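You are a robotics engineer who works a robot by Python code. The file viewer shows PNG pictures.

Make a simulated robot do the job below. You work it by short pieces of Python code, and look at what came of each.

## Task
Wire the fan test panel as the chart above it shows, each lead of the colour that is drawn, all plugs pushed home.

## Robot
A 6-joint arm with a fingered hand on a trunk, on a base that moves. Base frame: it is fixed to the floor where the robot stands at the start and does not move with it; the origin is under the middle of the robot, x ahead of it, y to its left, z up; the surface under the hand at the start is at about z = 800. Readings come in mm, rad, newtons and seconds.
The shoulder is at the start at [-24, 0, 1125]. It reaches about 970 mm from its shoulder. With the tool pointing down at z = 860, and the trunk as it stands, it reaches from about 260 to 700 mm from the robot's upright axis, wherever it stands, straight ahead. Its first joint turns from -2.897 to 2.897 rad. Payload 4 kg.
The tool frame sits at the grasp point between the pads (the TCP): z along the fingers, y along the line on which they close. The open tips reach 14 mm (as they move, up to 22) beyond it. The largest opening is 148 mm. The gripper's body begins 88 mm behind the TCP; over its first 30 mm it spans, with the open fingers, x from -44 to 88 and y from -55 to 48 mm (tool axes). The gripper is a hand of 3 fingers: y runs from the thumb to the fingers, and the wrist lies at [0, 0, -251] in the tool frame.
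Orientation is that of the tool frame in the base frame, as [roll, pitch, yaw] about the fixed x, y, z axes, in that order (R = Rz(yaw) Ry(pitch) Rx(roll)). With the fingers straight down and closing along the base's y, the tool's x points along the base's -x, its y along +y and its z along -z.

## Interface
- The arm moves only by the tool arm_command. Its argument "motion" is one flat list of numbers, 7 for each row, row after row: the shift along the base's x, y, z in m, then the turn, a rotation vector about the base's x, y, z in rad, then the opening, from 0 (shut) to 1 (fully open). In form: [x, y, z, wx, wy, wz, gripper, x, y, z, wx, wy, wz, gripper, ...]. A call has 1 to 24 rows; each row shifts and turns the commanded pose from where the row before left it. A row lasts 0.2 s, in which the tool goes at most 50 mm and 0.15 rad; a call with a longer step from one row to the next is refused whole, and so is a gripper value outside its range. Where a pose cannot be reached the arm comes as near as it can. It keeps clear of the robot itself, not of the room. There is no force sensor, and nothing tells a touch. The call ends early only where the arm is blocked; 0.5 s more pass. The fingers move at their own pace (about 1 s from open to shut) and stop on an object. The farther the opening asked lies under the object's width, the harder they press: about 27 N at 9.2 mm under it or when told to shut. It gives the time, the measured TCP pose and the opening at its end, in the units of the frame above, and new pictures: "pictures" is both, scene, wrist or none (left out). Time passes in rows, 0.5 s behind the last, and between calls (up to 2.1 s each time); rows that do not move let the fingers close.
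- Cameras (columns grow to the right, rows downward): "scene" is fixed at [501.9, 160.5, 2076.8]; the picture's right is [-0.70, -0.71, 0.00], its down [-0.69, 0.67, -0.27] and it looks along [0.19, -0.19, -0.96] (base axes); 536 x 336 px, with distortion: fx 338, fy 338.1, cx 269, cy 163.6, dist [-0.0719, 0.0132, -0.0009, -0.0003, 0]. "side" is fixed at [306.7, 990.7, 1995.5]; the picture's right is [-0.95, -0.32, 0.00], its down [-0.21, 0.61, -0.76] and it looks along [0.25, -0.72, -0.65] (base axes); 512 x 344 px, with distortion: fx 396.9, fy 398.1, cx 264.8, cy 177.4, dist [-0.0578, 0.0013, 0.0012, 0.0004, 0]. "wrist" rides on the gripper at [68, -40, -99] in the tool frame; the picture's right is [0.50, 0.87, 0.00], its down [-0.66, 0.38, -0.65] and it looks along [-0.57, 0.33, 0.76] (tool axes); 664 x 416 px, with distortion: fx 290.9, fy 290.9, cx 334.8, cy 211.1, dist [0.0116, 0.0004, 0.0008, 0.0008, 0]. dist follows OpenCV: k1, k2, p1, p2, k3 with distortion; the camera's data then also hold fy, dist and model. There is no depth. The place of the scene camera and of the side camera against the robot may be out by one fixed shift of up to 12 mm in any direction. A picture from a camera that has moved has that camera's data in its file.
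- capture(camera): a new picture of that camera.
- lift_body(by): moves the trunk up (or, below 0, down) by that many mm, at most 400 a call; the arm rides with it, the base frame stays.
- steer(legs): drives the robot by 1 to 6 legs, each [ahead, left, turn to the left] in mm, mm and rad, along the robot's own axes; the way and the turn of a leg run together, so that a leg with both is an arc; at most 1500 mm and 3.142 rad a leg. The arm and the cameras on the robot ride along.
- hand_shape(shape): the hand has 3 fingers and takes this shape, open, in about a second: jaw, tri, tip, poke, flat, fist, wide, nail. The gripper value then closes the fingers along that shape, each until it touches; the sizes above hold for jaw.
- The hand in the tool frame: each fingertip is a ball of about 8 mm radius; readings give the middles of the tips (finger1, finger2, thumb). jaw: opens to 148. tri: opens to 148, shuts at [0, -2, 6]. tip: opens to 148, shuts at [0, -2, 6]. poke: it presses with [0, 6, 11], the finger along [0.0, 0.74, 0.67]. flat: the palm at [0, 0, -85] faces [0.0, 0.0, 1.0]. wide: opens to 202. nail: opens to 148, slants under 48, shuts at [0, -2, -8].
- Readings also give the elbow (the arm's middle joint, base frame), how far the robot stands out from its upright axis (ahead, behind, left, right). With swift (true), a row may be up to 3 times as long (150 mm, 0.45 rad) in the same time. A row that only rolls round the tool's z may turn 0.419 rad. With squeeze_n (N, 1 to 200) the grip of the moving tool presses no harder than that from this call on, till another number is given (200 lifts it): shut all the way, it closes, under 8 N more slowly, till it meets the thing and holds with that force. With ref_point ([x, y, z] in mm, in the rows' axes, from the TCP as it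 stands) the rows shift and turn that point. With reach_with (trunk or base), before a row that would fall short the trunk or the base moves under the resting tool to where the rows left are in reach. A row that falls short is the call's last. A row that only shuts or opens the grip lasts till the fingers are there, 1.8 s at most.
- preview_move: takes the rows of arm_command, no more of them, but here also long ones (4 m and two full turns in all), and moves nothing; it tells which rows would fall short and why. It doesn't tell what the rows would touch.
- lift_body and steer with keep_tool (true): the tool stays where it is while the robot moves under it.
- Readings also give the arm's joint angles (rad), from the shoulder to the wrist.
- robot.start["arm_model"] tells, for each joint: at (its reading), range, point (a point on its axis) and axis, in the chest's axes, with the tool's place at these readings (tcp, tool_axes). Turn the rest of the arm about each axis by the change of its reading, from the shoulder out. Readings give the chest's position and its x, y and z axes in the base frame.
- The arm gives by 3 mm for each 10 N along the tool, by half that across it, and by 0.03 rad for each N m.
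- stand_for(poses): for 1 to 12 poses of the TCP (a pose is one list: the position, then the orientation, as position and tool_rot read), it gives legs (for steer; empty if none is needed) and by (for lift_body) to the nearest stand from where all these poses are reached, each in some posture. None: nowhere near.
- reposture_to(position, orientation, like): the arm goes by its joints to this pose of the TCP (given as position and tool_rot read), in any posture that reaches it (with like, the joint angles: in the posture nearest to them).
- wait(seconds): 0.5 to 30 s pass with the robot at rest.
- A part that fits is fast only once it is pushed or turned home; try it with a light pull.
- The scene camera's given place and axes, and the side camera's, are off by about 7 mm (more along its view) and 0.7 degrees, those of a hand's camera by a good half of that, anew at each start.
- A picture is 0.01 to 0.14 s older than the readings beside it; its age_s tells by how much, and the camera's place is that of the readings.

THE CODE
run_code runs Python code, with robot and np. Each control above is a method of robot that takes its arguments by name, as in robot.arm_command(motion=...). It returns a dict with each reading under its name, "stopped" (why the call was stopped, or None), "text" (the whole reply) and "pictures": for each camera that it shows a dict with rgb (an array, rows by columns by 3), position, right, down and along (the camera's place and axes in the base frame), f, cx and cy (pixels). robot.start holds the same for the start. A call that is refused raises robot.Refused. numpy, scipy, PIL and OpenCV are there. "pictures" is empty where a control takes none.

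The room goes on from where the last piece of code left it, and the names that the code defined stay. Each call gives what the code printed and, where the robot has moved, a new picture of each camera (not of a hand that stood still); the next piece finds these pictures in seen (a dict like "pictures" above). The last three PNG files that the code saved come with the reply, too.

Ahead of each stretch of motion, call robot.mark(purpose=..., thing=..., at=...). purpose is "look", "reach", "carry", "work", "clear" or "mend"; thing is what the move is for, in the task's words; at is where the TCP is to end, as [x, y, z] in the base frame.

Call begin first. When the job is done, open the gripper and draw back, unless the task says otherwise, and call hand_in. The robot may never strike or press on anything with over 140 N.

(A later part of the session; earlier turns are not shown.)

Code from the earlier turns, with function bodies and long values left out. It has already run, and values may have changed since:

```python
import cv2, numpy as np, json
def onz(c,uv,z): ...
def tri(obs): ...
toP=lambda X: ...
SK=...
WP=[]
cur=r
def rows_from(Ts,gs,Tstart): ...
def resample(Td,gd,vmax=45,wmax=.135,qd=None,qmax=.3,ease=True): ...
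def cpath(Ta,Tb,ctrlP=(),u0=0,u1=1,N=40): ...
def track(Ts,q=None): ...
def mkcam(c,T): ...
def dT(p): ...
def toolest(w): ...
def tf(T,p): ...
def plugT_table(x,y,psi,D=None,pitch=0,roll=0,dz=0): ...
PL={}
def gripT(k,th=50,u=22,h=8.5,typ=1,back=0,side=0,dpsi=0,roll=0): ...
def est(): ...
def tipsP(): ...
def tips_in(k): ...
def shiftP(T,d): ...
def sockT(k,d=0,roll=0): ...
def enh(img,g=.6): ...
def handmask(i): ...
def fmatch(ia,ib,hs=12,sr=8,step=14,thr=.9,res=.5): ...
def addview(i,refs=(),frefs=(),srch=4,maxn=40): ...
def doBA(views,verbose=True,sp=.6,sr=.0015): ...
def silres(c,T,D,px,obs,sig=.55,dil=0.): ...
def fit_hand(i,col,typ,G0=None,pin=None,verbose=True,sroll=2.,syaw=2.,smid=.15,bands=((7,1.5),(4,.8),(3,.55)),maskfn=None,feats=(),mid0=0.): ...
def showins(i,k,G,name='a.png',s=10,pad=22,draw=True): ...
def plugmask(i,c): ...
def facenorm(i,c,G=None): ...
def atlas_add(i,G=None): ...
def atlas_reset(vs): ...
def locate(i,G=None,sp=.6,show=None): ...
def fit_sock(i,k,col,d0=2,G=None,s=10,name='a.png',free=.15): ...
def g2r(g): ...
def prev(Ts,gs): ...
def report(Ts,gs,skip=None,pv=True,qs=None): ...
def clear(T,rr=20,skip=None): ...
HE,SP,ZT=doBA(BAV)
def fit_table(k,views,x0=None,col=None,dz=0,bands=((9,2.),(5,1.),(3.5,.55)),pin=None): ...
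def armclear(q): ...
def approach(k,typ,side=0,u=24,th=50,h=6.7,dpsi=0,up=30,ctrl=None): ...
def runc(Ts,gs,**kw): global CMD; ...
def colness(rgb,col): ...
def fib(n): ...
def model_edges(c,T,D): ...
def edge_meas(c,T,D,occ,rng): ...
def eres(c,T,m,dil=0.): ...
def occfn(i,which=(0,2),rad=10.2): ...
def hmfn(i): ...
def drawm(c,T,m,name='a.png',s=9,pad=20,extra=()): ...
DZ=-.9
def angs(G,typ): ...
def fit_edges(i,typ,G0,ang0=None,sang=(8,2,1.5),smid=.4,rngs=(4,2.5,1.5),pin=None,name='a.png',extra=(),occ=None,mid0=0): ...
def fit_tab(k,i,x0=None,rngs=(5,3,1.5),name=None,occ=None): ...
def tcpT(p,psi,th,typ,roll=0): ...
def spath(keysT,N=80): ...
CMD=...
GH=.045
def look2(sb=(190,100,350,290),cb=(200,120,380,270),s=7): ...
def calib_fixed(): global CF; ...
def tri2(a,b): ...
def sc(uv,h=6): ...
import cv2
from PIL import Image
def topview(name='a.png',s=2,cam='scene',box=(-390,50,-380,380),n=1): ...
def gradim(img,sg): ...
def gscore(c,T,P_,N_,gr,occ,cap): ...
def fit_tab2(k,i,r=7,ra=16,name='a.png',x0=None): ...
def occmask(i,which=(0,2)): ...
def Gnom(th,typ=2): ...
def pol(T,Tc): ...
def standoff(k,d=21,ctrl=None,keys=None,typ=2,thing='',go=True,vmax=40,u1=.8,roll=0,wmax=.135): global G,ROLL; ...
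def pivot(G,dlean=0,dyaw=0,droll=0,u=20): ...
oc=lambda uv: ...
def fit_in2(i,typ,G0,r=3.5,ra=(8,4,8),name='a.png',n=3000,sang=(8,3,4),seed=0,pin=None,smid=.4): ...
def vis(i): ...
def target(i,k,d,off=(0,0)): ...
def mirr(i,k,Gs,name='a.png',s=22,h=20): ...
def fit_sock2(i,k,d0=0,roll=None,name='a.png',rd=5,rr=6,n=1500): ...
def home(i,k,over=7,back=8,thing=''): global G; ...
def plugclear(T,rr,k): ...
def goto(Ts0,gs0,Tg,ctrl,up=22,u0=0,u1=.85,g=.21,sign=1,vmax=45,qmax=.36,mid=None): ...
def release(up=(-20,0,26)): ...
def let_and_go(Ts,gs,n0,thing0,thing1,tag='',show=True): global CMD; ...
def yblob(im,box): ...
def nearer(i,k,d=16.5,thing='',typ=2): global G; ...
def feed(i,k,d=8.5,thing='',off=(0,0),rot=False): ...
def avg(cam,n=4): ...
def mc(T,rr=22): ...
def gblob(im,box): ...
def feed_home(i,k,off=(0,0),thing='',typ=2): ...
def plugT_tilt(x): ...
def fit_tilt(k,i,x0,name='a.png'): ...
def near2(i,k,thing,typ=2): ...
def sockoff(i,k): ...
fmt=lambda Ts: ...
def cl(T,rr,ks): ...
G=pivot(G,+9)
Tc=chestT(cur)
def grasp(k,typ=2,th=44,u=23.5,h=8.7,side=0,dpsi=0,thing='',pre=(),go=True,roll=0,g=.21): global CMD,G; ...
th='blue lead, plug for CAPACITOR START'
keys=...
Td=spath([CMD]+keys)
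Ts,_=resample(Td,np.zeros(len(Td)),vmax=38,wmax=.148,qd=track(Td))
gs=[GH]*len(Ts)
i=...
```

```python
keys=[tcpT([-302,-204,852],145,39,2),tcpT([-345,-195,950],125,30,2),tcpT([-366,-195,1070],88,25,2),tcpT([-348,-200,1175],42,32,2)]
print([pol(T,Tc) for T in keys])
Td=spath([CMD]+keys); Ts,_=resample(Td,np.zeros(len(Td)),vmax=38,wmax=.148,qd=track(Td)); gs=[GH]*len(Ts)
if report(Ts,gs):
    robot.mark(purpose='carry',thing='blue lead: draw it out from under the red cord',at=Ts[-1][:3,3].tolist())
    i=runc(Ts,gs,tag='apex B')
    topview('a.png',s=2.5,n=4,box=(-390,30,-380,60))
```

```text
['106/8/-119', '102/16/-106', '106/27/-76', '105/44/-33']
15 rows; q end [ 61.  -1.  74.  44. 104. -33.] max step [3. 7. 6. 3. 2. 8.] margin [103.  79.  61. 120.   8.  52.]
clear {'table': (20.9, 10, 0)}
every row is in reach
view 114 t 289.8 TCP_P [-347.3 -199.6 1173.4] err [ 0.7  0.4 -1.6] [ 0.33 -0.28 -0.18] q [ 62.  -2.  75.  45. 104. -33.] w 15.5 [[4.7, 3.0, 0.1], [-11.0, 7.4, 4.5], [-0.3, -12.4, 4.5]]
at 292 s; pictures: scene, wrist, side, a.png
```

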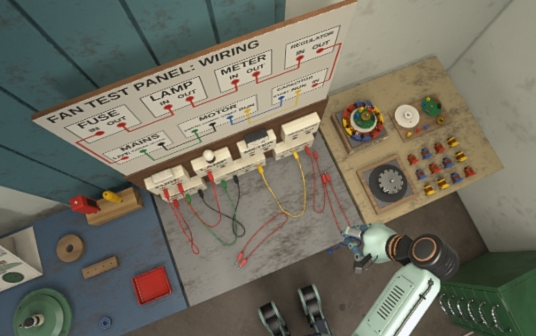

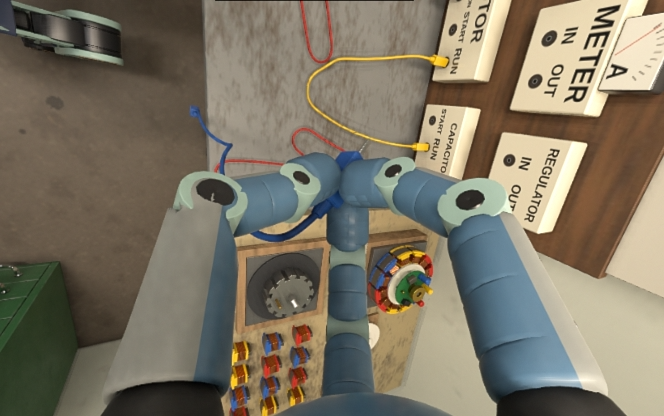

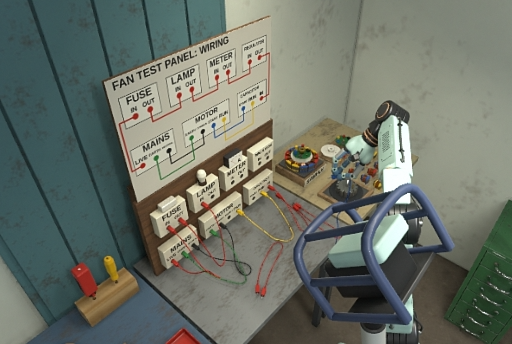

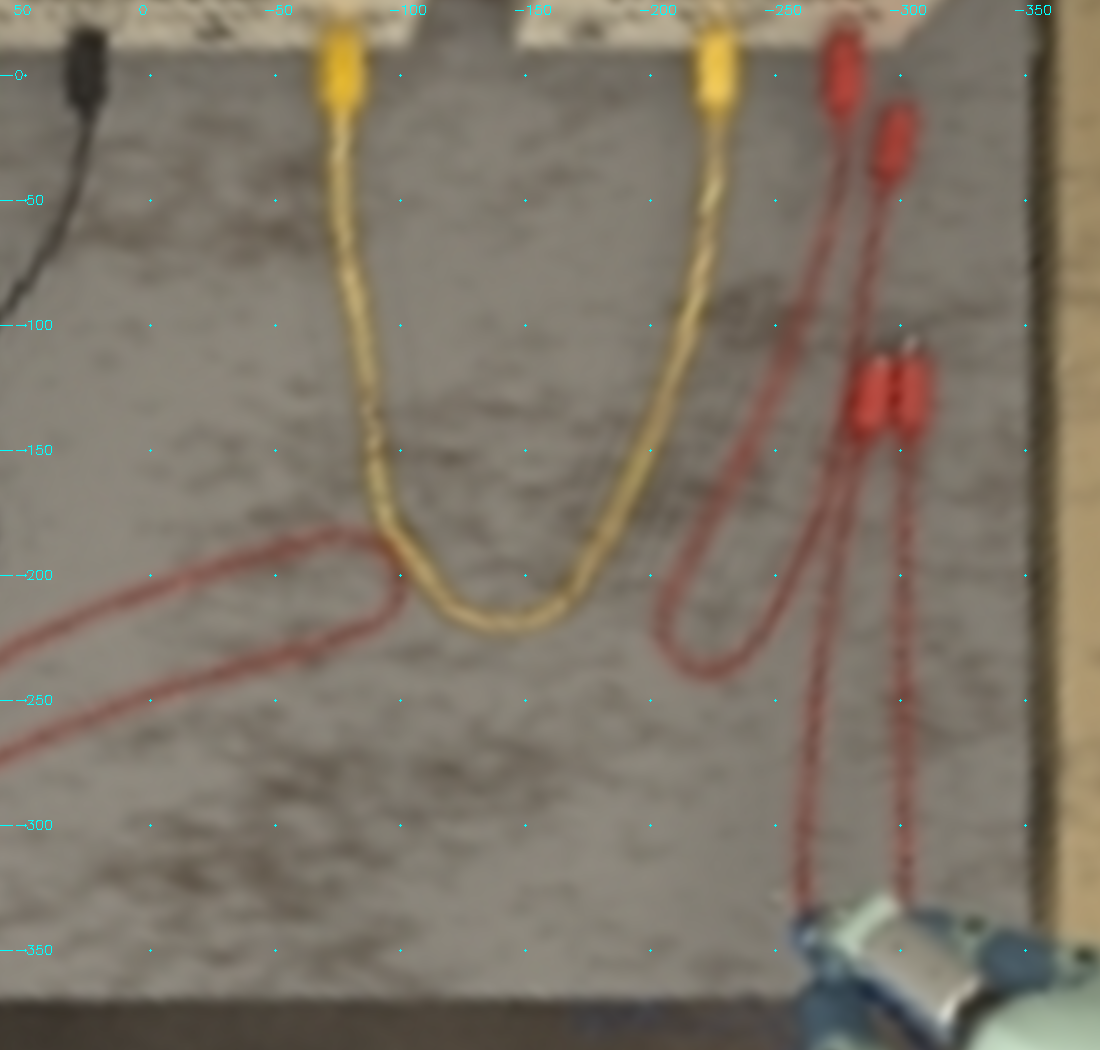

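```python
ims=[robot.capture(camera='wrist')['pictures']['wrist'] for _ in range(4)]
Image.fromarray(np.hstack([cv2.resize(x['rgb'][80:200,160:260],None,fx=4,fy=4,interpolation=cv2.INTER_CUBIC) for x in ims])).save('a.png')
ims=[robot.capture(camera='scene')['pictures']['scene'] for _ in range(4)]
Image.fromarray(np.hstack([cv2.resize(enh(x['rgb'][210:280,305:365],.7),None,fx=7,fy=7,interpolation=cv2.INTER_CUBIC) for x in ims])).save('b.png')
G=fit_in2(i,2,pivot(G,8),r=2.5,ra=(8,3,6),name='c.png')
```

```text
score 0.45 [51.3  3.9 -2.8]
in hand: lean,roll,yaw [55.2 -0.2  0.3] tips in plug [[-21.5, 0.8, 15.6], [-24.3, -10.9, 3.8], [-24.8, 11.6, 3.2]] pin tip [10.69  7.52 38.14] n 24 rms 0.66
overlay origin [291 119] scale 9
at 297 s; pictures: a.png, b.png, c.png
```

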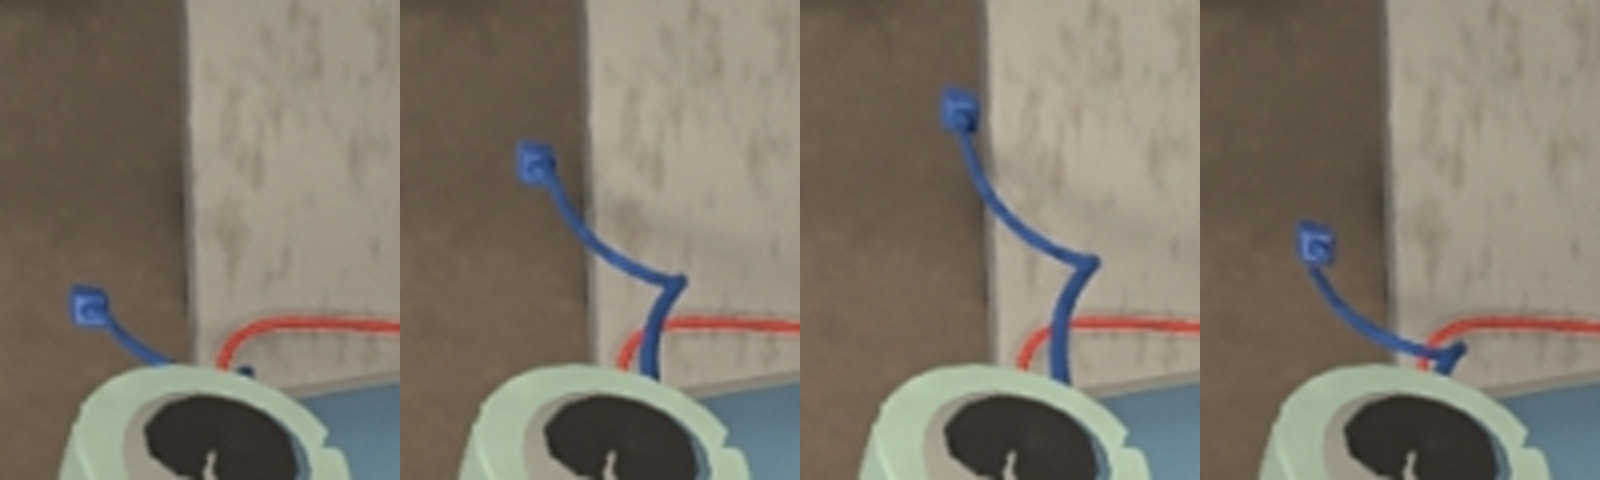

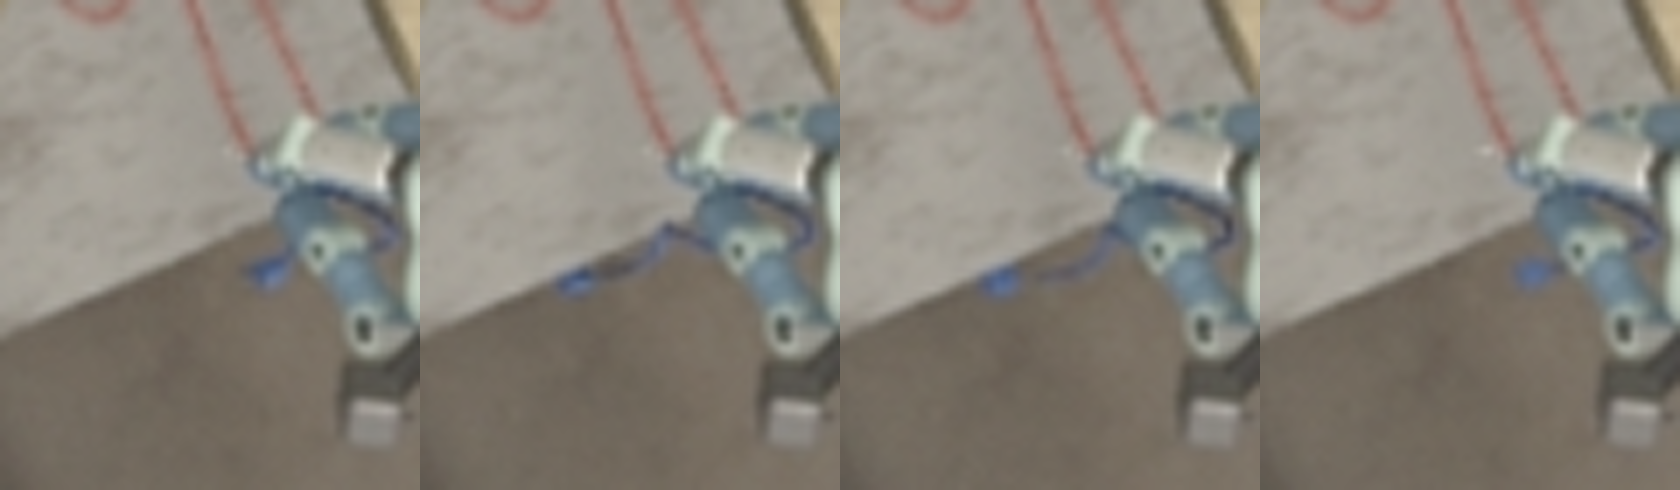

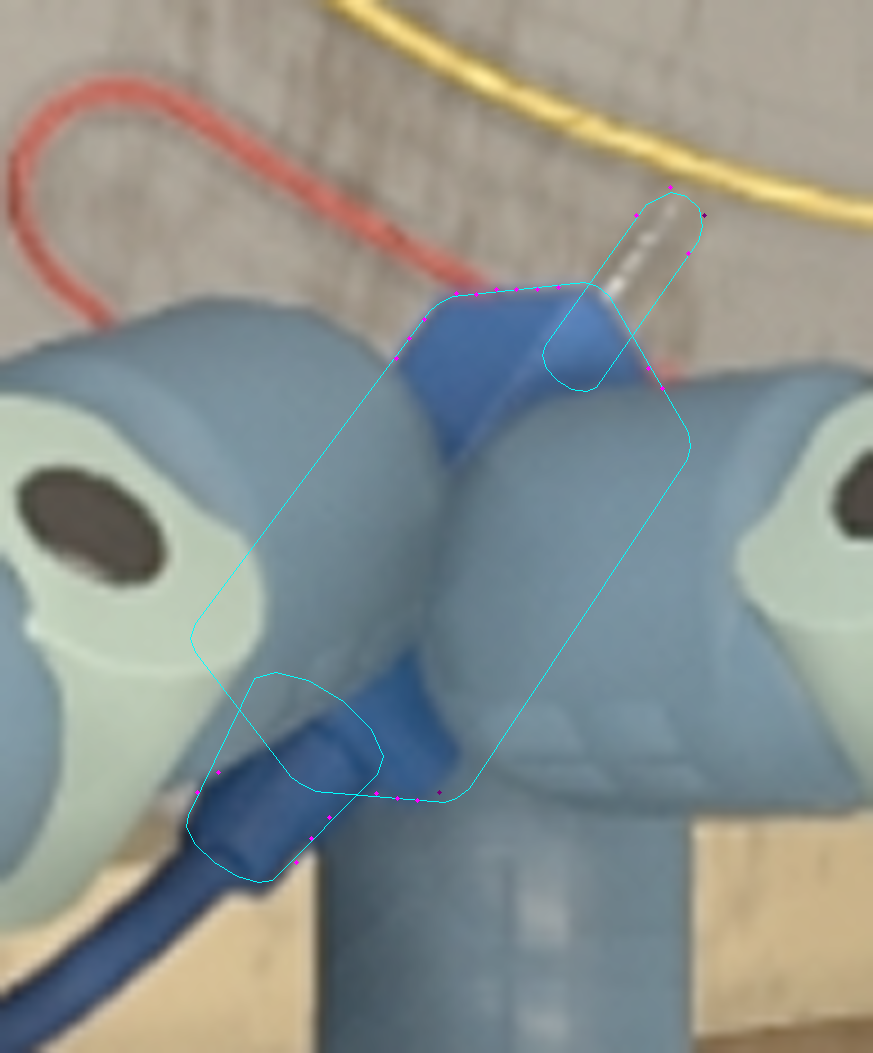

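```python
def trackblue(n,box):
    out=[]
    for _ in range(n):
        r=robot.capture(camera='wrist'); p=r['pictures']['wrist']; im=p['rgb'][box[1]:box[3],box[0]:box[2]].astype(float)
        m=((im[...,2]-im[...,0])>35).astype(np.uint8); d=cv2.distanceTransform(m,cv2.DIST_L2,3); d=cv2.GaussianBlur(d,(0,0),1.5); y,x=np.unravel_index(d.argmax(),d.shape)
        out.append((r.get('t',np.nan)-p.get('age_s',0),x+box[0],y+box[1],d.max()))
    return np.array(out),r
o,r=trackblue(30,(160,85,207,170)); print(r.keys(), r['pictures']['wrist'].keys()); print(np.round(o,2))
```

```text
dict_keys(['stopped', 'text', 'taken', 'pictures']) dict_keys(['position', 'right', 'down', 'along', 'f', 'cx', 'cy', 'fy', 'dist', 'model', 'age_s', 'rgb'])
[[   nan 198.   110.     3.27]
 [   nan 190.   129.     3.33]
 [   nan 184.   153.     3.14]
 [   nan 190.   141.     3.08]
 [   nan 197.   113.     2.92]
 [   nan 192.   121.     3.28]
 [   nan 185.   149.     2.97]
 [   nan 189.   144.     3.09]
 [   nan 197.   114.     3.22]
 [   nan 190.   128.     3.32]
 [   nan 185.   149.     3.15]
 [   nan 190.   143.     3.18]
 [   nan 196.   117.     2.86]
 [   nan 191.   123.     3.44]
 [   nan 186.   143.     2.92]
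 [   nan 190.   142.     3.15]
 [   nan 196.   123.     3.3 ]
 [   nan 189.   126.     3.35]
 [   nan 187.   144.     2.97]
 [   nan 192.   139.     2.97]
 [   nan 195.   121.     2.9 ]
 [   nan 191.   123.     3.29]
 [   nan 187.   141.     3.15]
 [   nan 192.   138.     3.22]
 [   nan 193.   129.     3.32]
 [   nan 192.   129.     2.97]
 [   nan 191.   130.     3.18]
 [   nan 191.   130.     3.18]
 [   nan 191.   130.     3.18]
 [   nan 191.   130.     3.18]]
at 309 s; pictures: none, as the robot has not moved
```

```python
im=np.mean([robot.capture(camera='scene')['pictures']['scene']['rgb'].astype(float) for _ in range(4)],0)
sub=im[240:262,322:352]; b=np.clip(sub[...,2]-sub[...,0]-5,0,None)**2; yy,xx=np.mgrid[240:262,322:352]; uv=np.array([(b*xx).sum(),(b*yy).sum()])/b.sum(); print(uv)
Image.fromarray(cv2.resize(enh(im[225:275,310:365].astype(np.uint8),.7),None,fx=12,fy=12,interpolation=cv2.INTER_CUBIC)).save('a.png')
cw=mkcam(WP[i]['cam'],toolest(WP[i])@HE)
X,rr=tri([(CF['scene'],uv),(cw,np.array([191.,130.]))]); print(np.round(toP(X)),rr)
for z in (680,700,720): print(z,np.round(toP(onz(cw,np.array([191.,130.]),z))))
```

```text
[340.05765765 245.92462778]
[-386. -222.  849.] [array([-1.1,  2.5]), array([5.8, 6.1])]
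680 [-386. -234.  680.]
700 [-386. -232.  700.]
720 [-387. -230.  720.]
at 309 s; pictures: a.png
```

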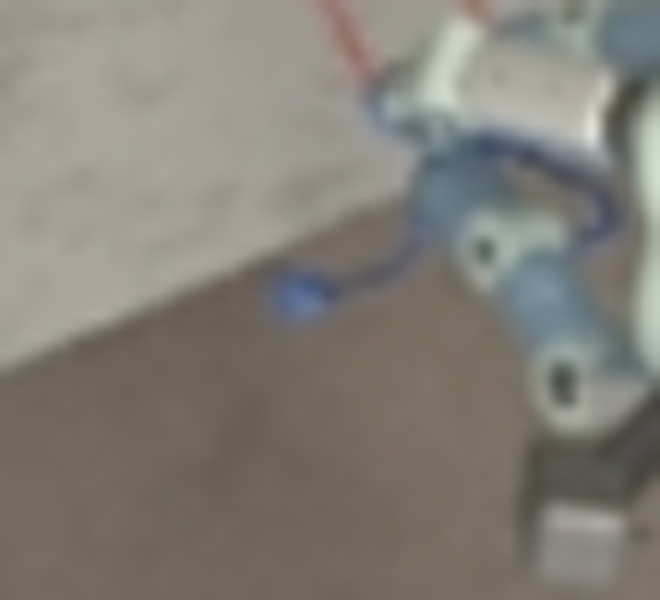

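```python
X,rr=tri([(CF['scene'],np.array([334.5,249.2])),(cw,np.array([191.,130.]))]); print(np.round(toP(X)),rr)
# lift (8 rows), then a triangular speed profile over two swing periods
n0=5; n1=14; Ts=[]
p0=toP(CMD[:3,3]); p1=np.array([-52,-8,1345.])
zs=[1195,1232,1272,1308,1334,1346]+[1350]*12
w=np.minimum(np.arange(n1)+.5,n1-np.arange(n1)-.5); s=np.r_[np.zeros(4),np.cumsum(w)/w.sum()]
for k,(z,u) in enumerate(zip(zs,s)):
    psi=42*(1-u); t=32+(62-32)*min(1,(k+1)/13)**.6
    hang0=p0[:2]-50*np.array([np.cos(np.radians(42)),np.sin(np.radians(42))]); hang1=p1[:2]-[50,0]
    xy=hang0+(hang1-hang0)*u+50*np.array([np.cos(np.radians(psi)),np.sin(np.radians(psi))])
    Ts.append(tcpT([*xy,z],psi,t,2))
print(fmt(Ts)); print([pol(T,Tc) for T in Ts]); gs=[GH]*len(Ts)
print(np.round(np.linalg.norm(rows_from(Ts,gs,CMD)[:,:3],axis=1)*1000), np.round(np.linalg.norm(rows_from(Ts,gs,CMD)[:,3:6],axis=1),3))
report(Ts,gs)
```

```text
[-388. -228.  725.] [array([ 0.1, -0.2]), array([-0.3, -0.4])]
[[-348, -200, 1195], [-348, -200, 1232], [-348, -200, 1272], [-348, -200, 1308], [-345, -198, 1334], [-335, -192, 1346], [-320, -182, 1350], [-298, -168, 1350], [-270, -150, 1350], [-236, -128, 1350], [-197, -103, 1350], [-158, -78, 1350], [-125, -56, 1350], [-99, -39, 1350], [-78, -25, 1350], [-64, -16, 1350], [-55, -10, 1350], [-52, -8, 1350]]
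['108/51/-34', '113/57/-30', 'X117/63/-24', 'X121/70/-16', 'X123/76/-8', 'X121/78/-5', 'X117/77/-4', '112/75/-4', '104/72/-2', '94/67/2', '82/59/8', '70/49/17', '61/38/27', '58/26/38', '57/17/46', '58/10/52', '59/6/55', '59/5/56']
[20. 37. 40. 36. 26. 16. 19. 26. 33. 40. 47. 47. 39. 32. 25. 17. 10.  3.] [0.112 0.058 0.047 0.041 0.038 0.041 0.049 0.06  0.073 0.087 0.101 0.1
 0.086 0.067 0.052 0.037 0.022 0.007]
18 rows; q end [ 4.  9. 37.  5. 59. 56.] max step [11.  4. 11. 12. 12. 11.] margin [ 91.  81.  32.  86.  -8. 116.]
clear {}
would fall short: row 3, 4, 5 (row 3: joint 5 at its end (1 is at the shoulder); short by 18.0 mm and 0.017 rad; another posture of the arm reaches the last pose; with reach_with the robot looks for a place from which the rows are in reach)
at 309 s; pictures: scene, wrist, side
```

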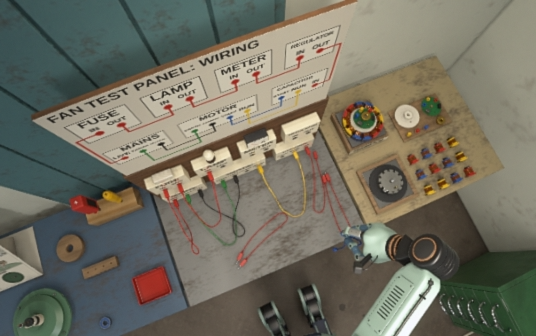

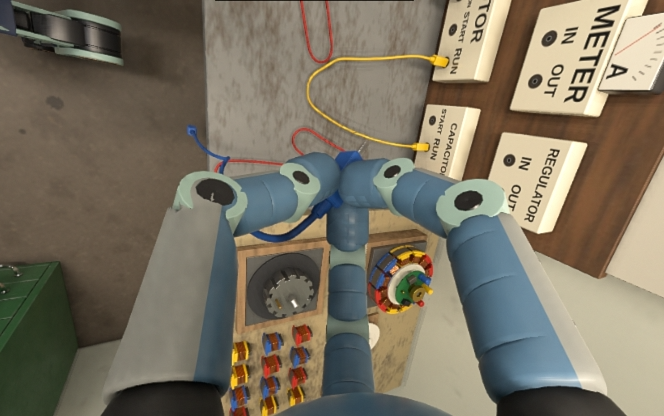

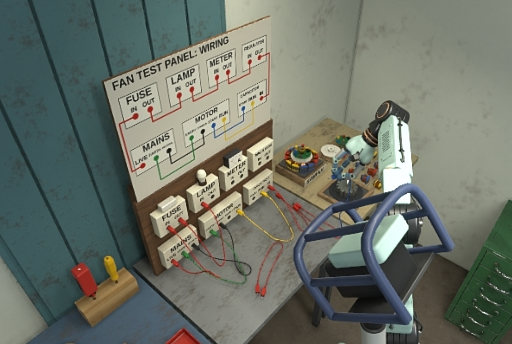

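```python
Ts=[]
zs=[1193,1225,1260,1292,1313,1321]+[1323]*12
psis=np.interp(np.arange(18),[0,5,12,17],[37,12,2,0]); ths=np.interp(np.arange(18),[0,5,12,17],[35,47,57,58])
hang0=p0[:2]-50*np.array([np.cos(np.radians(42)),np.sin(np.radians(42))]); hang1=np.array([-108,-8.])
for z,u,psi,t in zip(zs,s,psis,ths):
    xy=hang0+(hang1-hang0)*u+(50+6*(t-32)/26)*np.array([np.cos(np.radians(psi)),np.sin(np.radians(psi))])
    Ts.append(tcpT([*xy,z],psi,t,2))
print(fmt(Ts)); print([pol(T,Tc) for T in Ts]); gs=[GH]*len(Ts)
print(np.round(np.linalg.norm(rows_from(Ts,gs,CMD)[:,:3],axis=1)*1000), np.round(np.linalg.norm(rows_from(Ts,gs,CMD)[:,3:6],axis=1),3))
if np.linalg.norm(rows_from(Ts,gs,CMD)[:,:3],axis=1).max()<.0499 and report(Ts,gs):
    robot.mark(purpose='carry',thing='blue lead: bring its free plug over the clear table',at=Ts[-1][:3,3].tolist())
    i=runc(Ts,gs,tag='hang B')
    ims=[robot.capture(camera='side')['pictures']['side'] for _ in range(4)]
    Image.fromarray(np.hstack([cv2.resize(x['rgb'][110:270,215:295],None,fx=5,fy=5,interpolation=cv2.INTER_CUBIC) for x in ims])).save('a.png')
```

```text
[[-345, -203, 1193], [-342, -206, 1225], [-339, -210, 1260], [-337, -214, 1292], [-332, -216, 1313], [-322, -213, 1321], [-307, -203, 1323], [-286, -188, 1323], [-260, -169, 1323], [-229, -145, 1323], [-192, -116, 1323], [-154, -88, 1323], [-123, -64, 1323], [-97, -43, 1323], [-78, -28, 1323], [-63, -16, 1323], [-55, -10, 1323], [-52, -8, 1323]]
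['104/48/-29', '106/51/-22', '107/55/-15', '107/58/-8', '105/60/-3', '100/60/1', '96/59/3', '91/57/6', '85/54/10', '77/48/16', '70/40/24', '63/31/33', '59/22/41', '59/16/46', '59/11/51', '60/8/54', '61/6/56', '61/5/56']
[19. 32. 35. 32. 22. 13. 18. 25. 32. 40. 47. 47. 40. 33. 25. 18. 11.  3.] [0.102 0.097 0.097 0.097 0.097 0.097 0.035 0.035 0.035 0.035 0.035 0.035
 0.035 0.008 0.008 0.008 0.008 0.008]
18 rows; q end [ 4.  9. 39.  4. 61. 57.] max step [11.  4.  6.  9.  8.  9.] margin [ 92.  76.  37. 104.   8. 115.]
clear {}
every row is in reach
view 115 t 313.6 TCP_P [ -51.1   -9.  1322. ] err [ 0.9 -1.  -1. ] [-0.2  -0.39  0.36] q [ 5.  9. 41.  5. 59. 56.] w 15.8 [[1.6, 0.3, 0.0], [-11.0, 7.4, 4.5], [-0.3, -12.4, 4.5]]
at 315 s; pictures: scene, wrist, side, a.png
```

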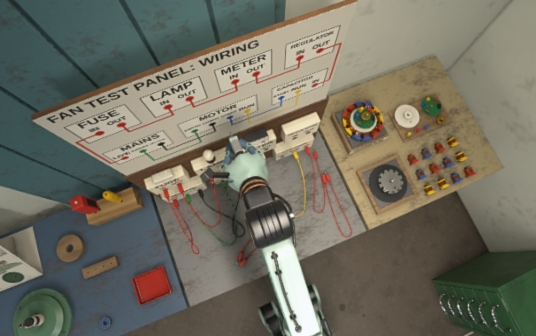

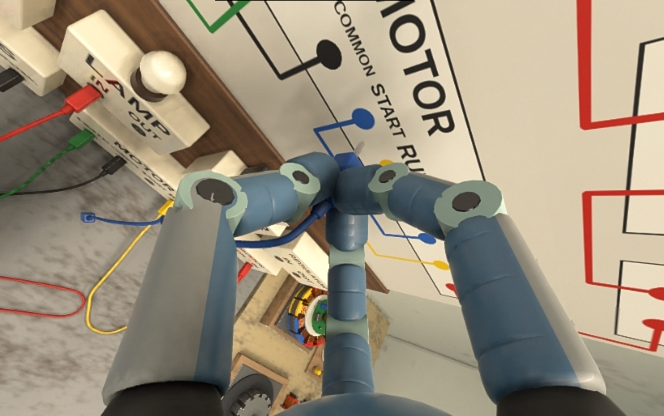

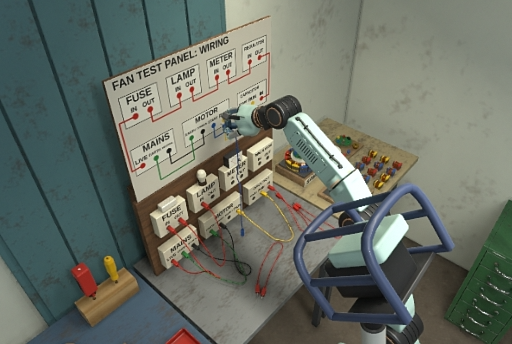

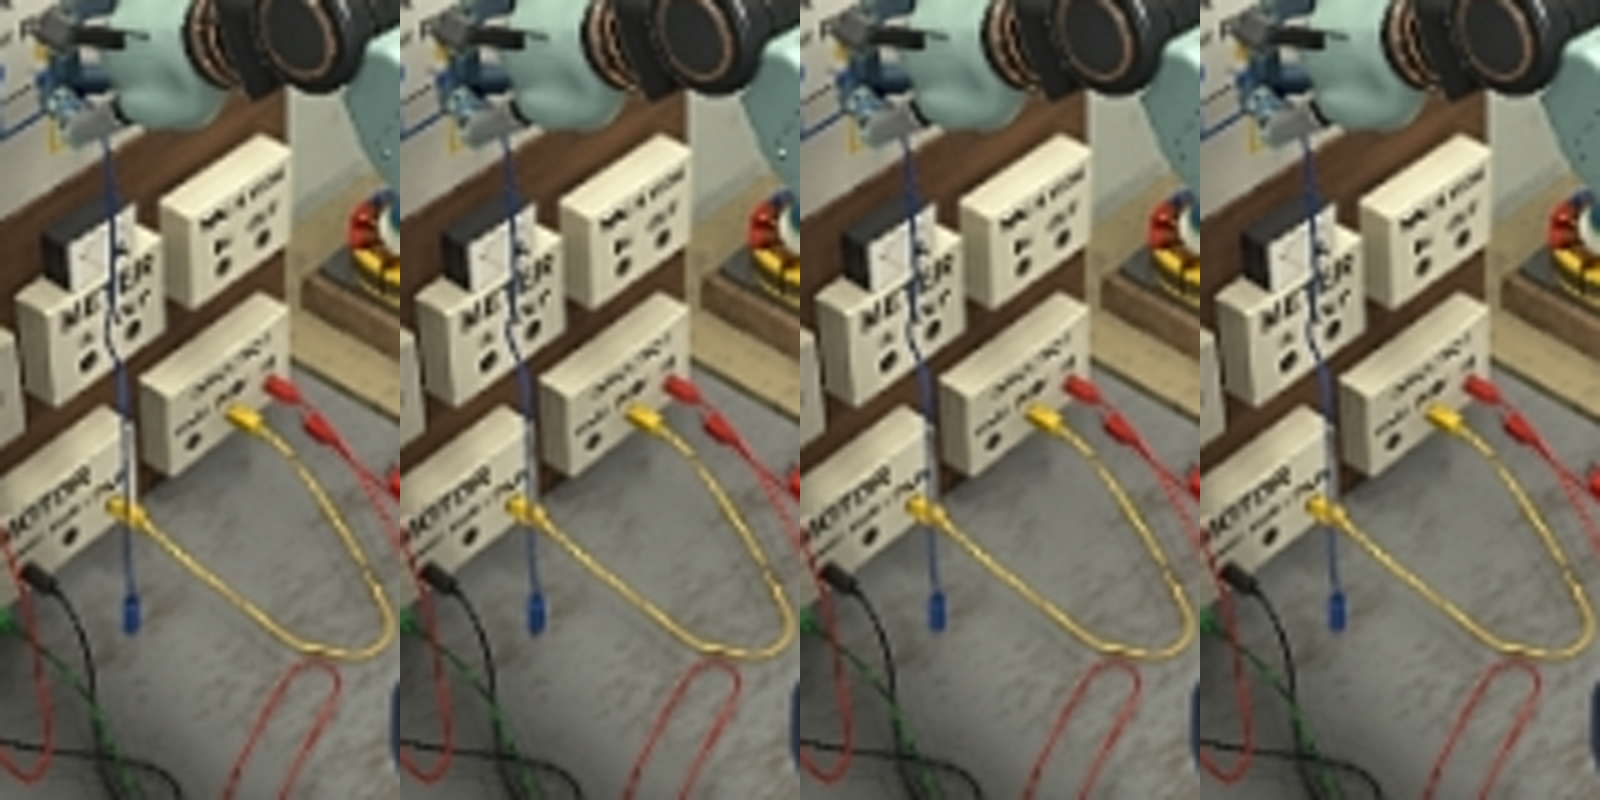

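```python
o,r=trackblue(1,(60,195,120,240)); print(o)
cw=mkcam(WP[i]['cam'],toolest(WP[i])@HE)
X,rr=tri([(CF['side'],np.array([241.9,231.9])),(cw,o[0,1:3])]); print(np.round(toP(X)),rr)
G=fit_in2(i,2,G,r=2.5,ra=(6,3,6),name='c.png')
```

```text
[[         nan  87.         217.           3.26853347]]
[-91.  -5. 862.] [array([ 0.2, -0. ]), array([-0.1, -0.5])]
score 0.48 [56.2  1.3 -1.8]
in hand: lean,roll,yaw [58.5  1.6  0.6] tips in plug [[-23.9, 1.1, 12.5], [-23.8, -11.1, 3.5], [-24.3, 11.4, 3.6]] pin tip [ 8.62  6.51 38.8 ] n 28 rms 0.85
overlay origin [290 121] scale 9
at 315 s; pictures: c.png
```

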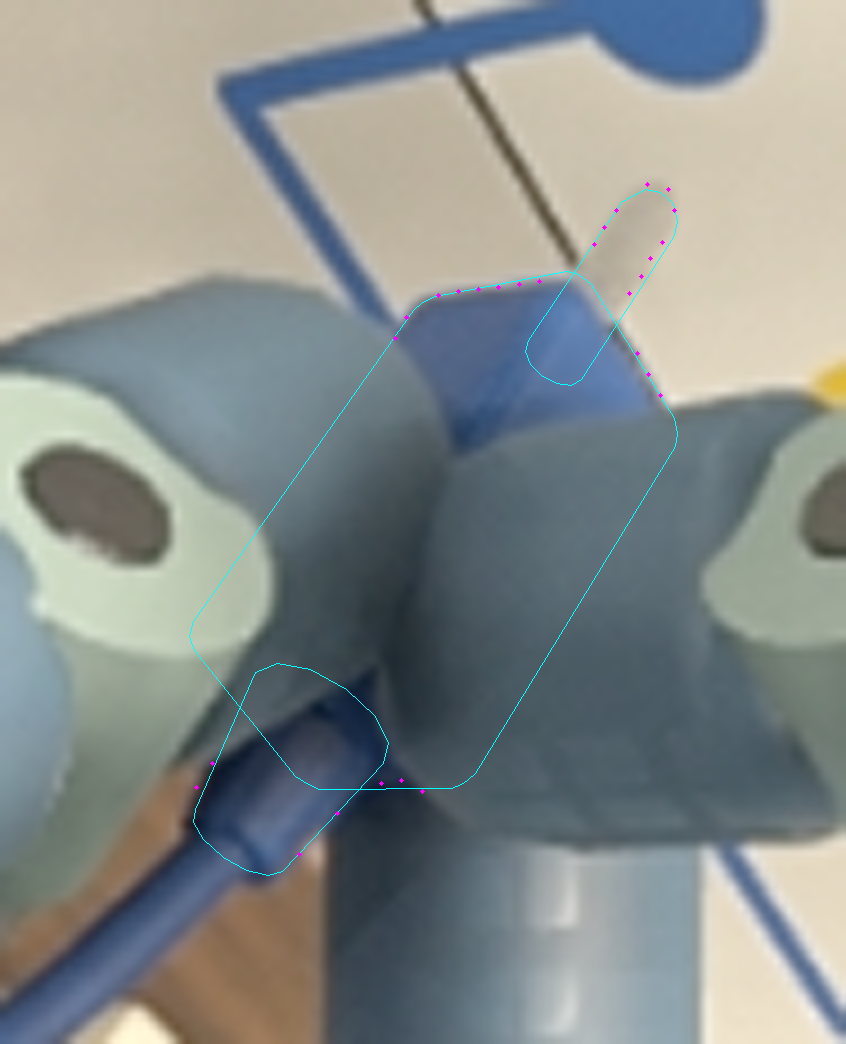

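```python
A=[tcpT(p,0,58,2) for p in ([-53,-8,1310],[-55,-8,1295],[-62,-9,1283],[-80,-11,1268])]
Td=spath([A[-1],tcpT([-130,-17,1225],0,58,2),tcpT([-185,-32,1160],0,57,2,2)])
C,_=resample(Td,np.zeros(len(Td)),vmax=36,wmax=.14,ease=False)
Ts=A+C; gs=[GH]*len(Ts)
Te=sockT('cS',21,12)@np.linalg.inv(G); T1=shiftP(Te,[-12,0,0])
Td=spath([Ts[-1],tcpT([-212,-80,1070],0,52,2,6),tcpT([-185,-135,975],0,52,2,10),tcpT([-120,-163,905],0,56,2,12),T1])
D,_=resample(Td,np.zeros(len(Td)),vmax=40,wmax=.148,qd=track(Td,track(Ts)[-1]),ease=False); D+=[shiftP(Te,[-4,0,0]),Te]
Ts+=D; gs=[GH]*len(Ts); ROLL=12
print([pol(T,Tc) for T in Ts])
Th=sockT('cS',0,12)@np.linalg.inv(G); print('at home',clear(Th,14),pol(Th,Tc))
if report(Ts,gs):
    robot.mark(purpose='carry',thing=th,at=Te[:3,3].tolist())
    i=runc(Ts,gs,tag='before cS'); G=fit_in2(i,2,G,r=2,ra=(6,3,5),name='b.png'); locate(i,G); showins(i,'cS',G); sockoff(i,'cS')
```

```text
['57/5/56', '53/5/56', '49/5/55', '45/7/54', '41/8/52', '37/10/50', '34/15/46', '31/20/40', '29/27/33', '30/38/22', '32/48/11', '33/56/2', '33/65/-8', '34/74/-19', '35/84/-29', '35/93/-38', '35/100/-45', '35/105/-49', '35/108/-49', '34/107/-48', '34/106/-47']
at home {'table': (56.6, 12), 'low': (6.0, 0), 'up': (61.5, 4), 'board': (42.0, 0), 'right': (156.5, 33), 'cI': (45.2, 14), 'mC': (138.2, 24), 'cR': (6.9, 12), 'neut': (274.2, 24), 'earth': (322.0, 24), 'mE': (185.5, 24), 'live': (369.9, 24), 'FI': (343.9, 34), 'FO': (297.0, 34), 'LI': (198.0, 34), 'mR': (49.1, 23)} 33/104/-44
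21 rows; q end [ 27.  22. 100. 106.  34. -47.] max step [ 5.  6. 10. 11.  5. 11.] margin [132.  62.  29.  56.  58. 116.]
clear {'low': (27.0, 0, 20), 'cR': (19.2, 11, 20)}
every row is in reach
view 116 t 319.4 TCP_P [ -45.1 -167.4  878.9] err [ 0.6  1.1 -0.4] [-0.13 -0.33  0.02] q [ 27.  22. 101. 108.  34. -49.] w 15.7 [[2.7, 0.5, 0.3], [-11.6, 7.9, 3.4], [-0.3, -12.4, 4.5]]
score 0.47 [57.9  0.8 -0.3]
in hand: lean,roll,yaw [59.6 -1.1  0.3] tips in plug [[-23.8, 2.4, 13.4], [-25.5, -11.3, 4.6], [-24.9, 11.9, 3.3]] pin tip [ 8.04  6.33 39.73] n 26 rms 0.80
overlay origin [291 121] scale 9
locate: nudge [-0.39  0.38 -0.1 ] pts 1454 rms 0.095
overlay origin [289 101] scale 10
plug face vs socket [-20.21   1.44  -1.07] pin tip [-6.22  1.56 -1.26] roll,pitch,yaw [14.6  0.8  0.5]
socket seen at [-0.45 -0.06] R 8.67 n 37 rms 0.15
at 319 s; pictures: scene, wrist, side, b.png, a.png
```

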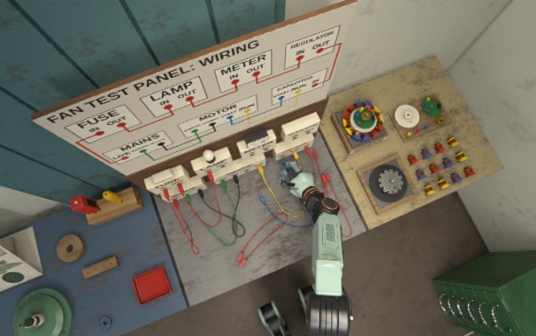

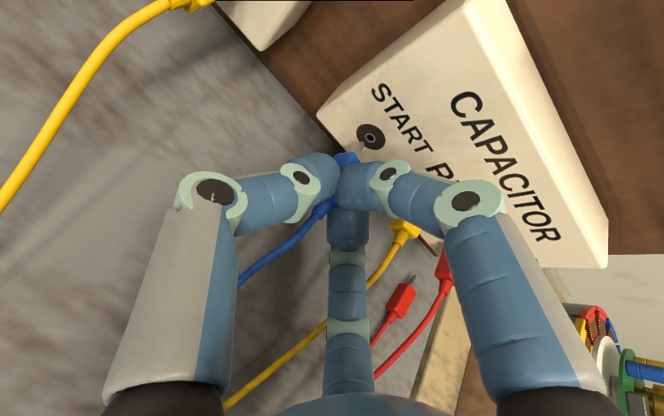

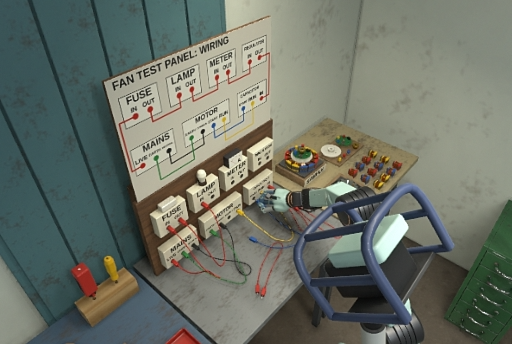

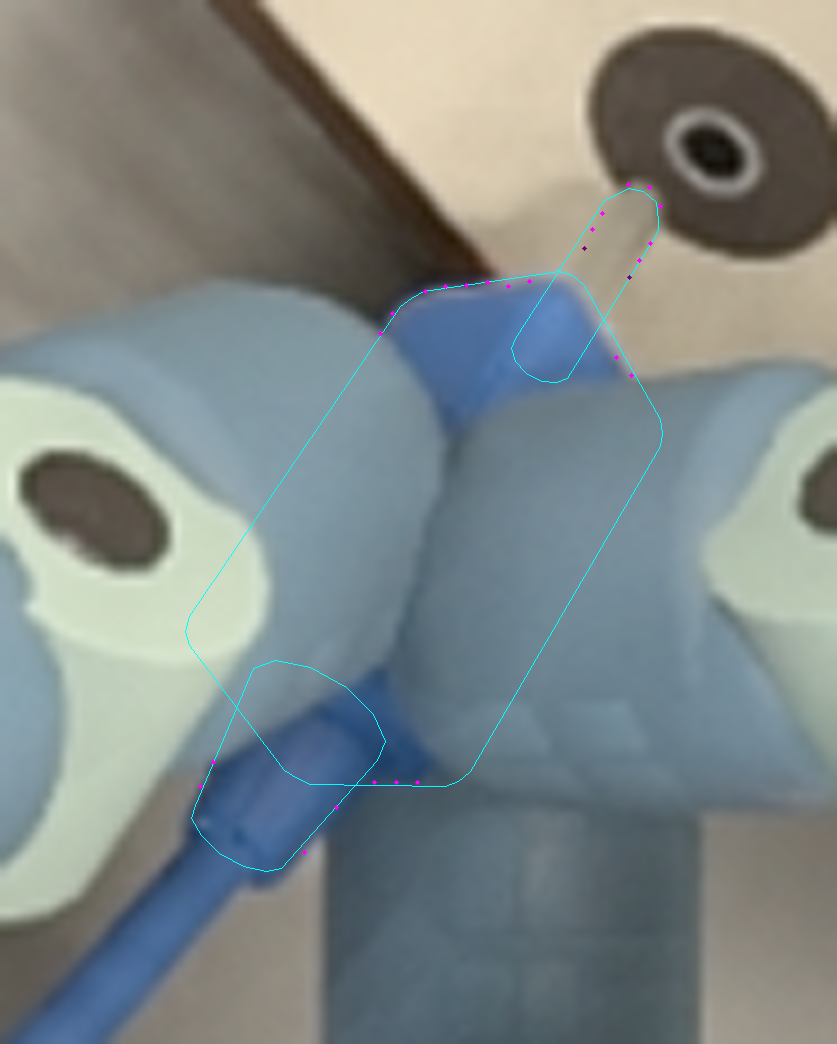

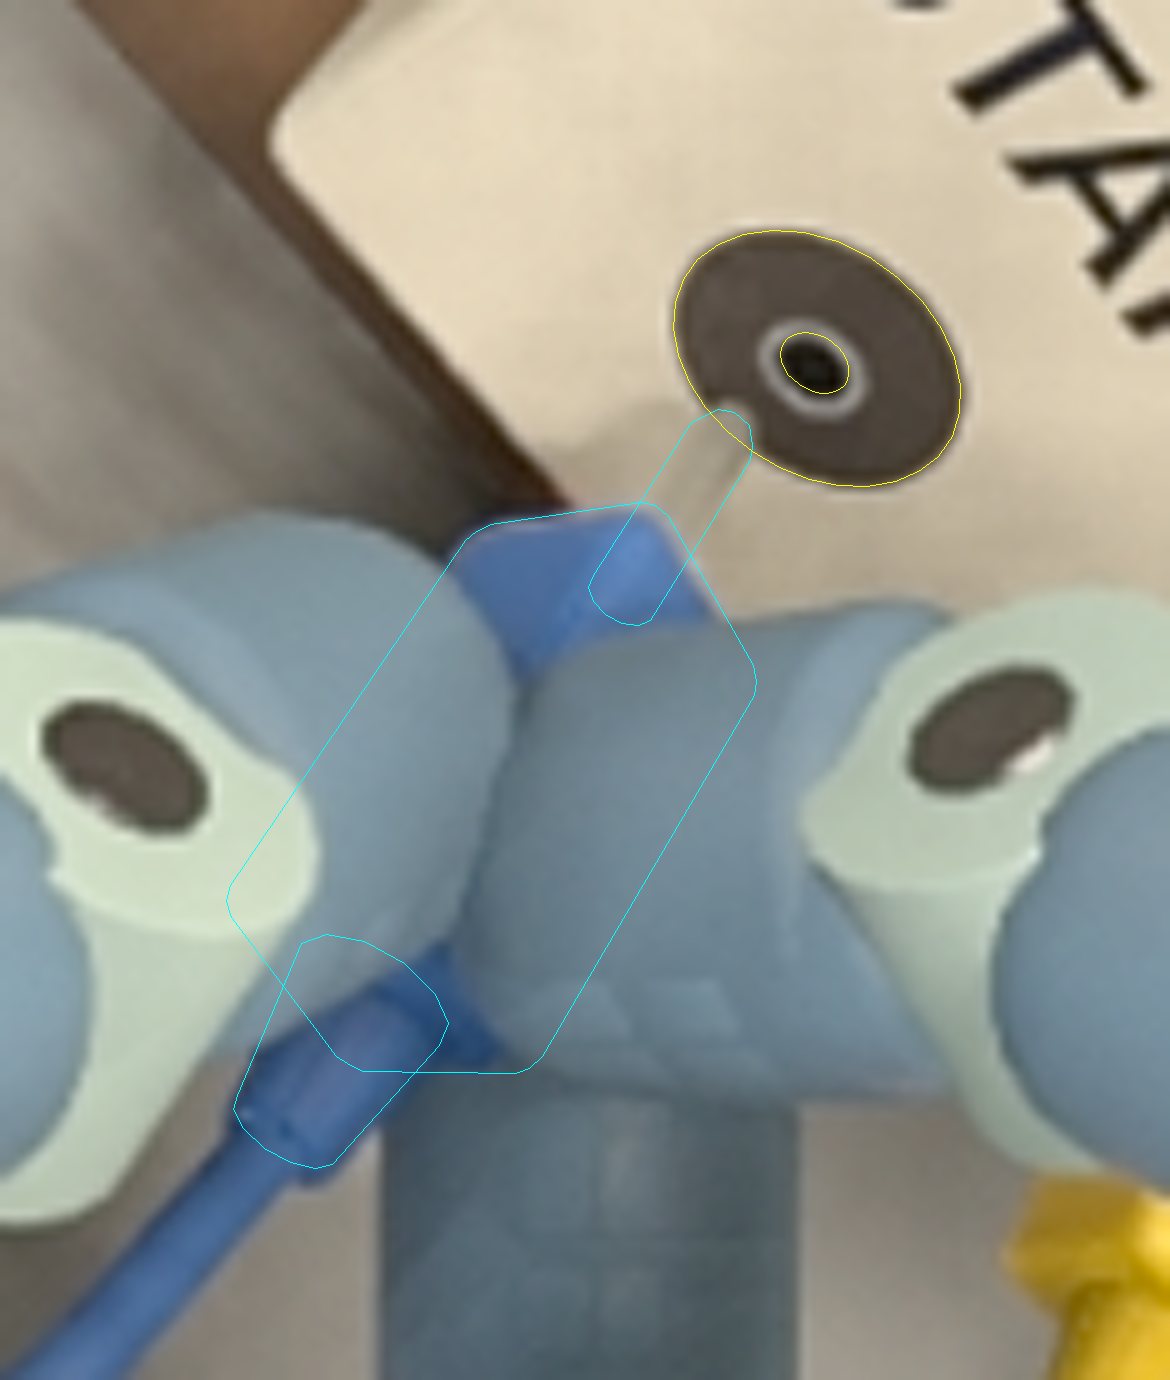

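```python
SK['cS']=(SK['cS'][0]-.4,SK['cS'][1]-.05)
G=pivot(G,-.8,-.7)
i=near2(i,'cS',th,2); sockoff(i,'cS')
```

```text
1 rows; q end [ 26.  22. 100. 107.  33. -50.] max step [0. 0. 1. 1. 2. 1.] margin [138.  96.  47.  57.  82. 122.]
clear {'low': (23.3, 0, 0), 'cR': (15.5, 12, 0)}
every row is in reach
view 117 t 320.1 TCP_P [ -41.8 -168.8  879.3] err [ 0.2  0.9 -0.8] [ 0.17 -0.36  0.13] q [ 26.  22. 100. 108.  33. -50.] w 15.7 [[3.1, 1.6, 0.1], [-11.6, 7.9, 3.4], [-0.3, -12.4, 4.5]]
locate: nudge [0.12 0.3  0.53] pts 1277 rms 0.090
score 0.41 [58.2 -1.9  0.3]
in hand: lean,roll,yaw [56.7 -0.9 -2.4] tips in plug [[-20.6, 1.3, 13.6], [-23.7, -11.5, 4.0], [-22.0, 11.7, 2.7]] pin tip [ 9.93  5.16 36.52] n 26 rms 0.65
overlay origin [295 113] scale 9
plug face vs socket [-18.6    0.97   2.11] pin tip [-4.64  1.72  2.79] roll,pitch,yaw [12.  -2.8  3.1]
with the earlier fit [-2.4  -0.16  0.29]
socket seen at [-0.05 -0.02] R 8.68 n 33 rms 0.15
at 320 s; pictures: scene, wrist, side, a.png, b.png
```

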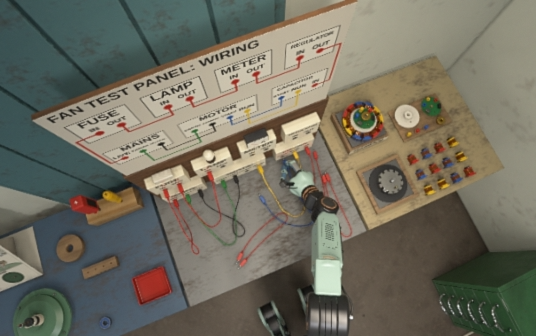

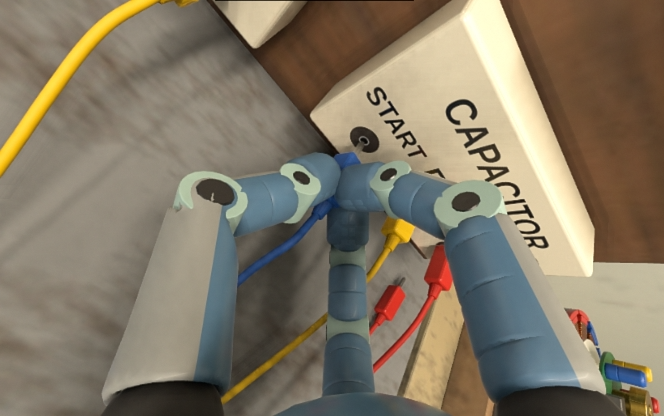

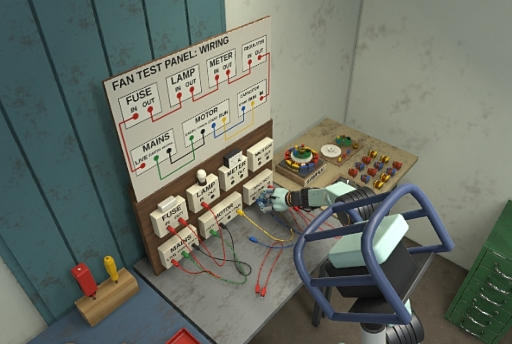

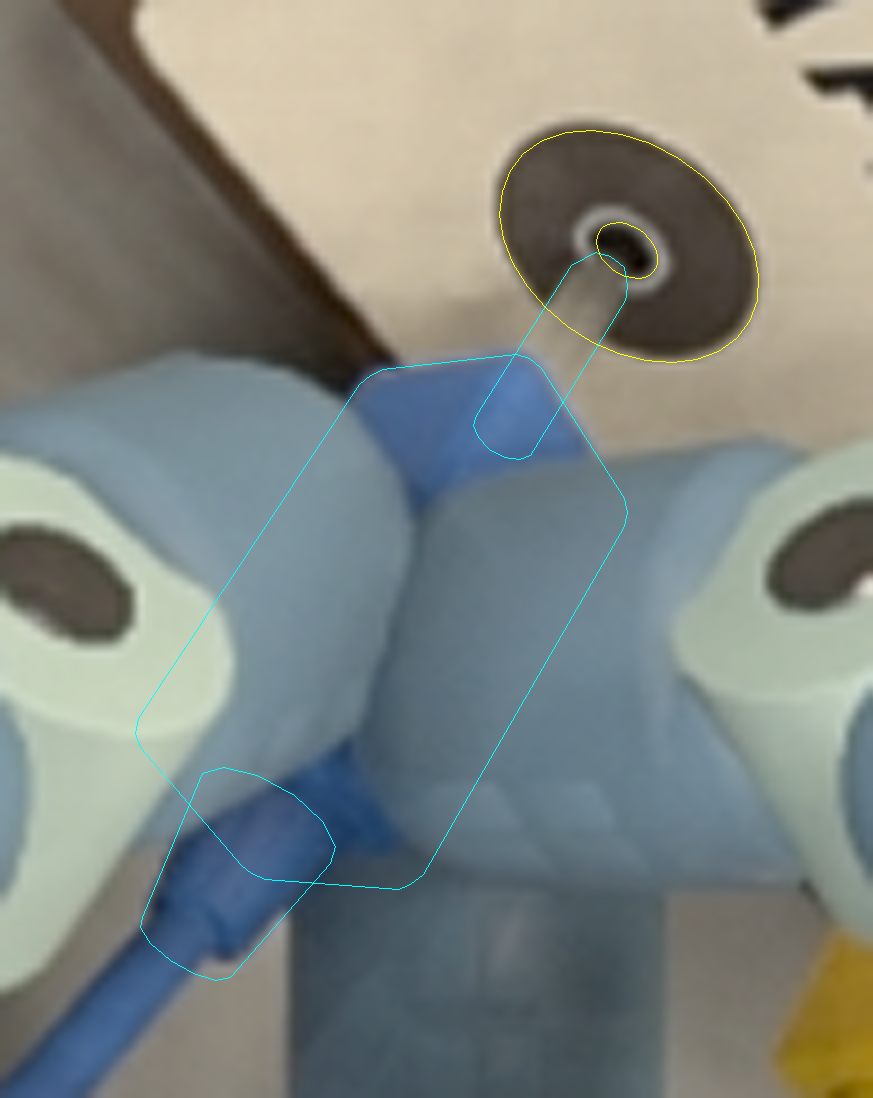

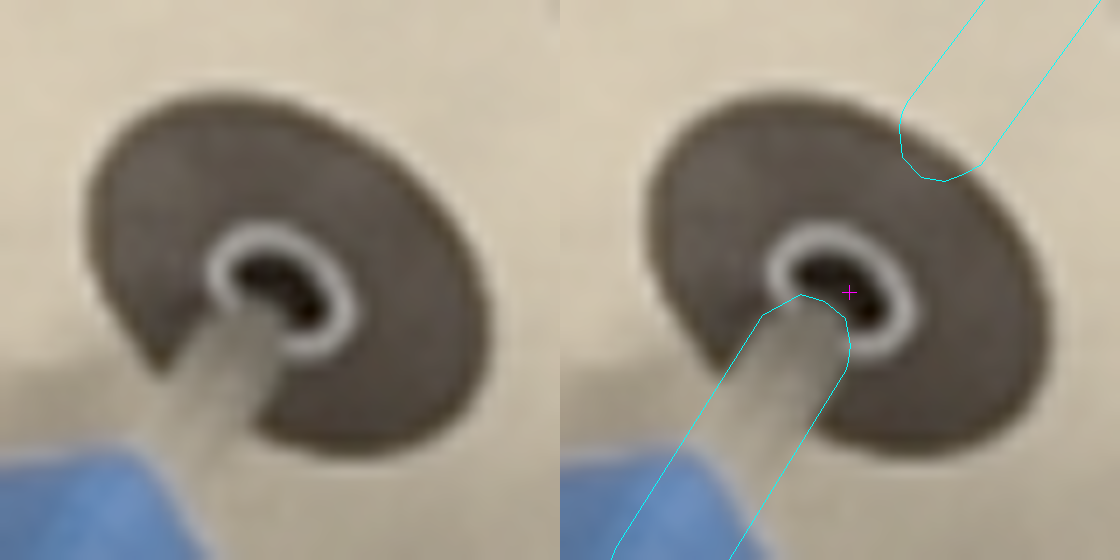

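```python
Gbad=G.copy()
Gs=pivot(Gbad,2.5,2.5); Gs=Gs@dT(np.array([2.2,0,0,0,0,0]))
Ga=fit_in2(116,2,Gs,r=2,ra=(4,3,4),name=None); Ga=pivot(Ga,-.5,-.5)
showins(i,'cS',Ga,s=9,pad=14)
print(np.round(tf(np.linalg.inv(Ga),np.array(cur['fingertips'])),1))
```

```text
score 0.45 [57.3 -0.6 -1.6]
in hand: lean,roll,yaw [58.1 -1.8 -1.1] tips in plug [[-22.0, 2.2, 12.8], [-24.3, -11.6, 4.2], [-23.1, 11.6, 2.6]] pin tip [ 9.2   5.59 37.72] n 26 rms 0.69
overlay origin [296 113] scale 9
plug face vs socket [-17.8    0.5    1.54] pin tip [-3.81  0.85  1.92] roll,pitch,yaw [13.  -1.6  1.4]
[[-21.6   1.5  13.7]
 [-24.1 -11.6   4.3]
 [-23.2  11.6   2.6]]
at 320 s; pictures: a.png
```

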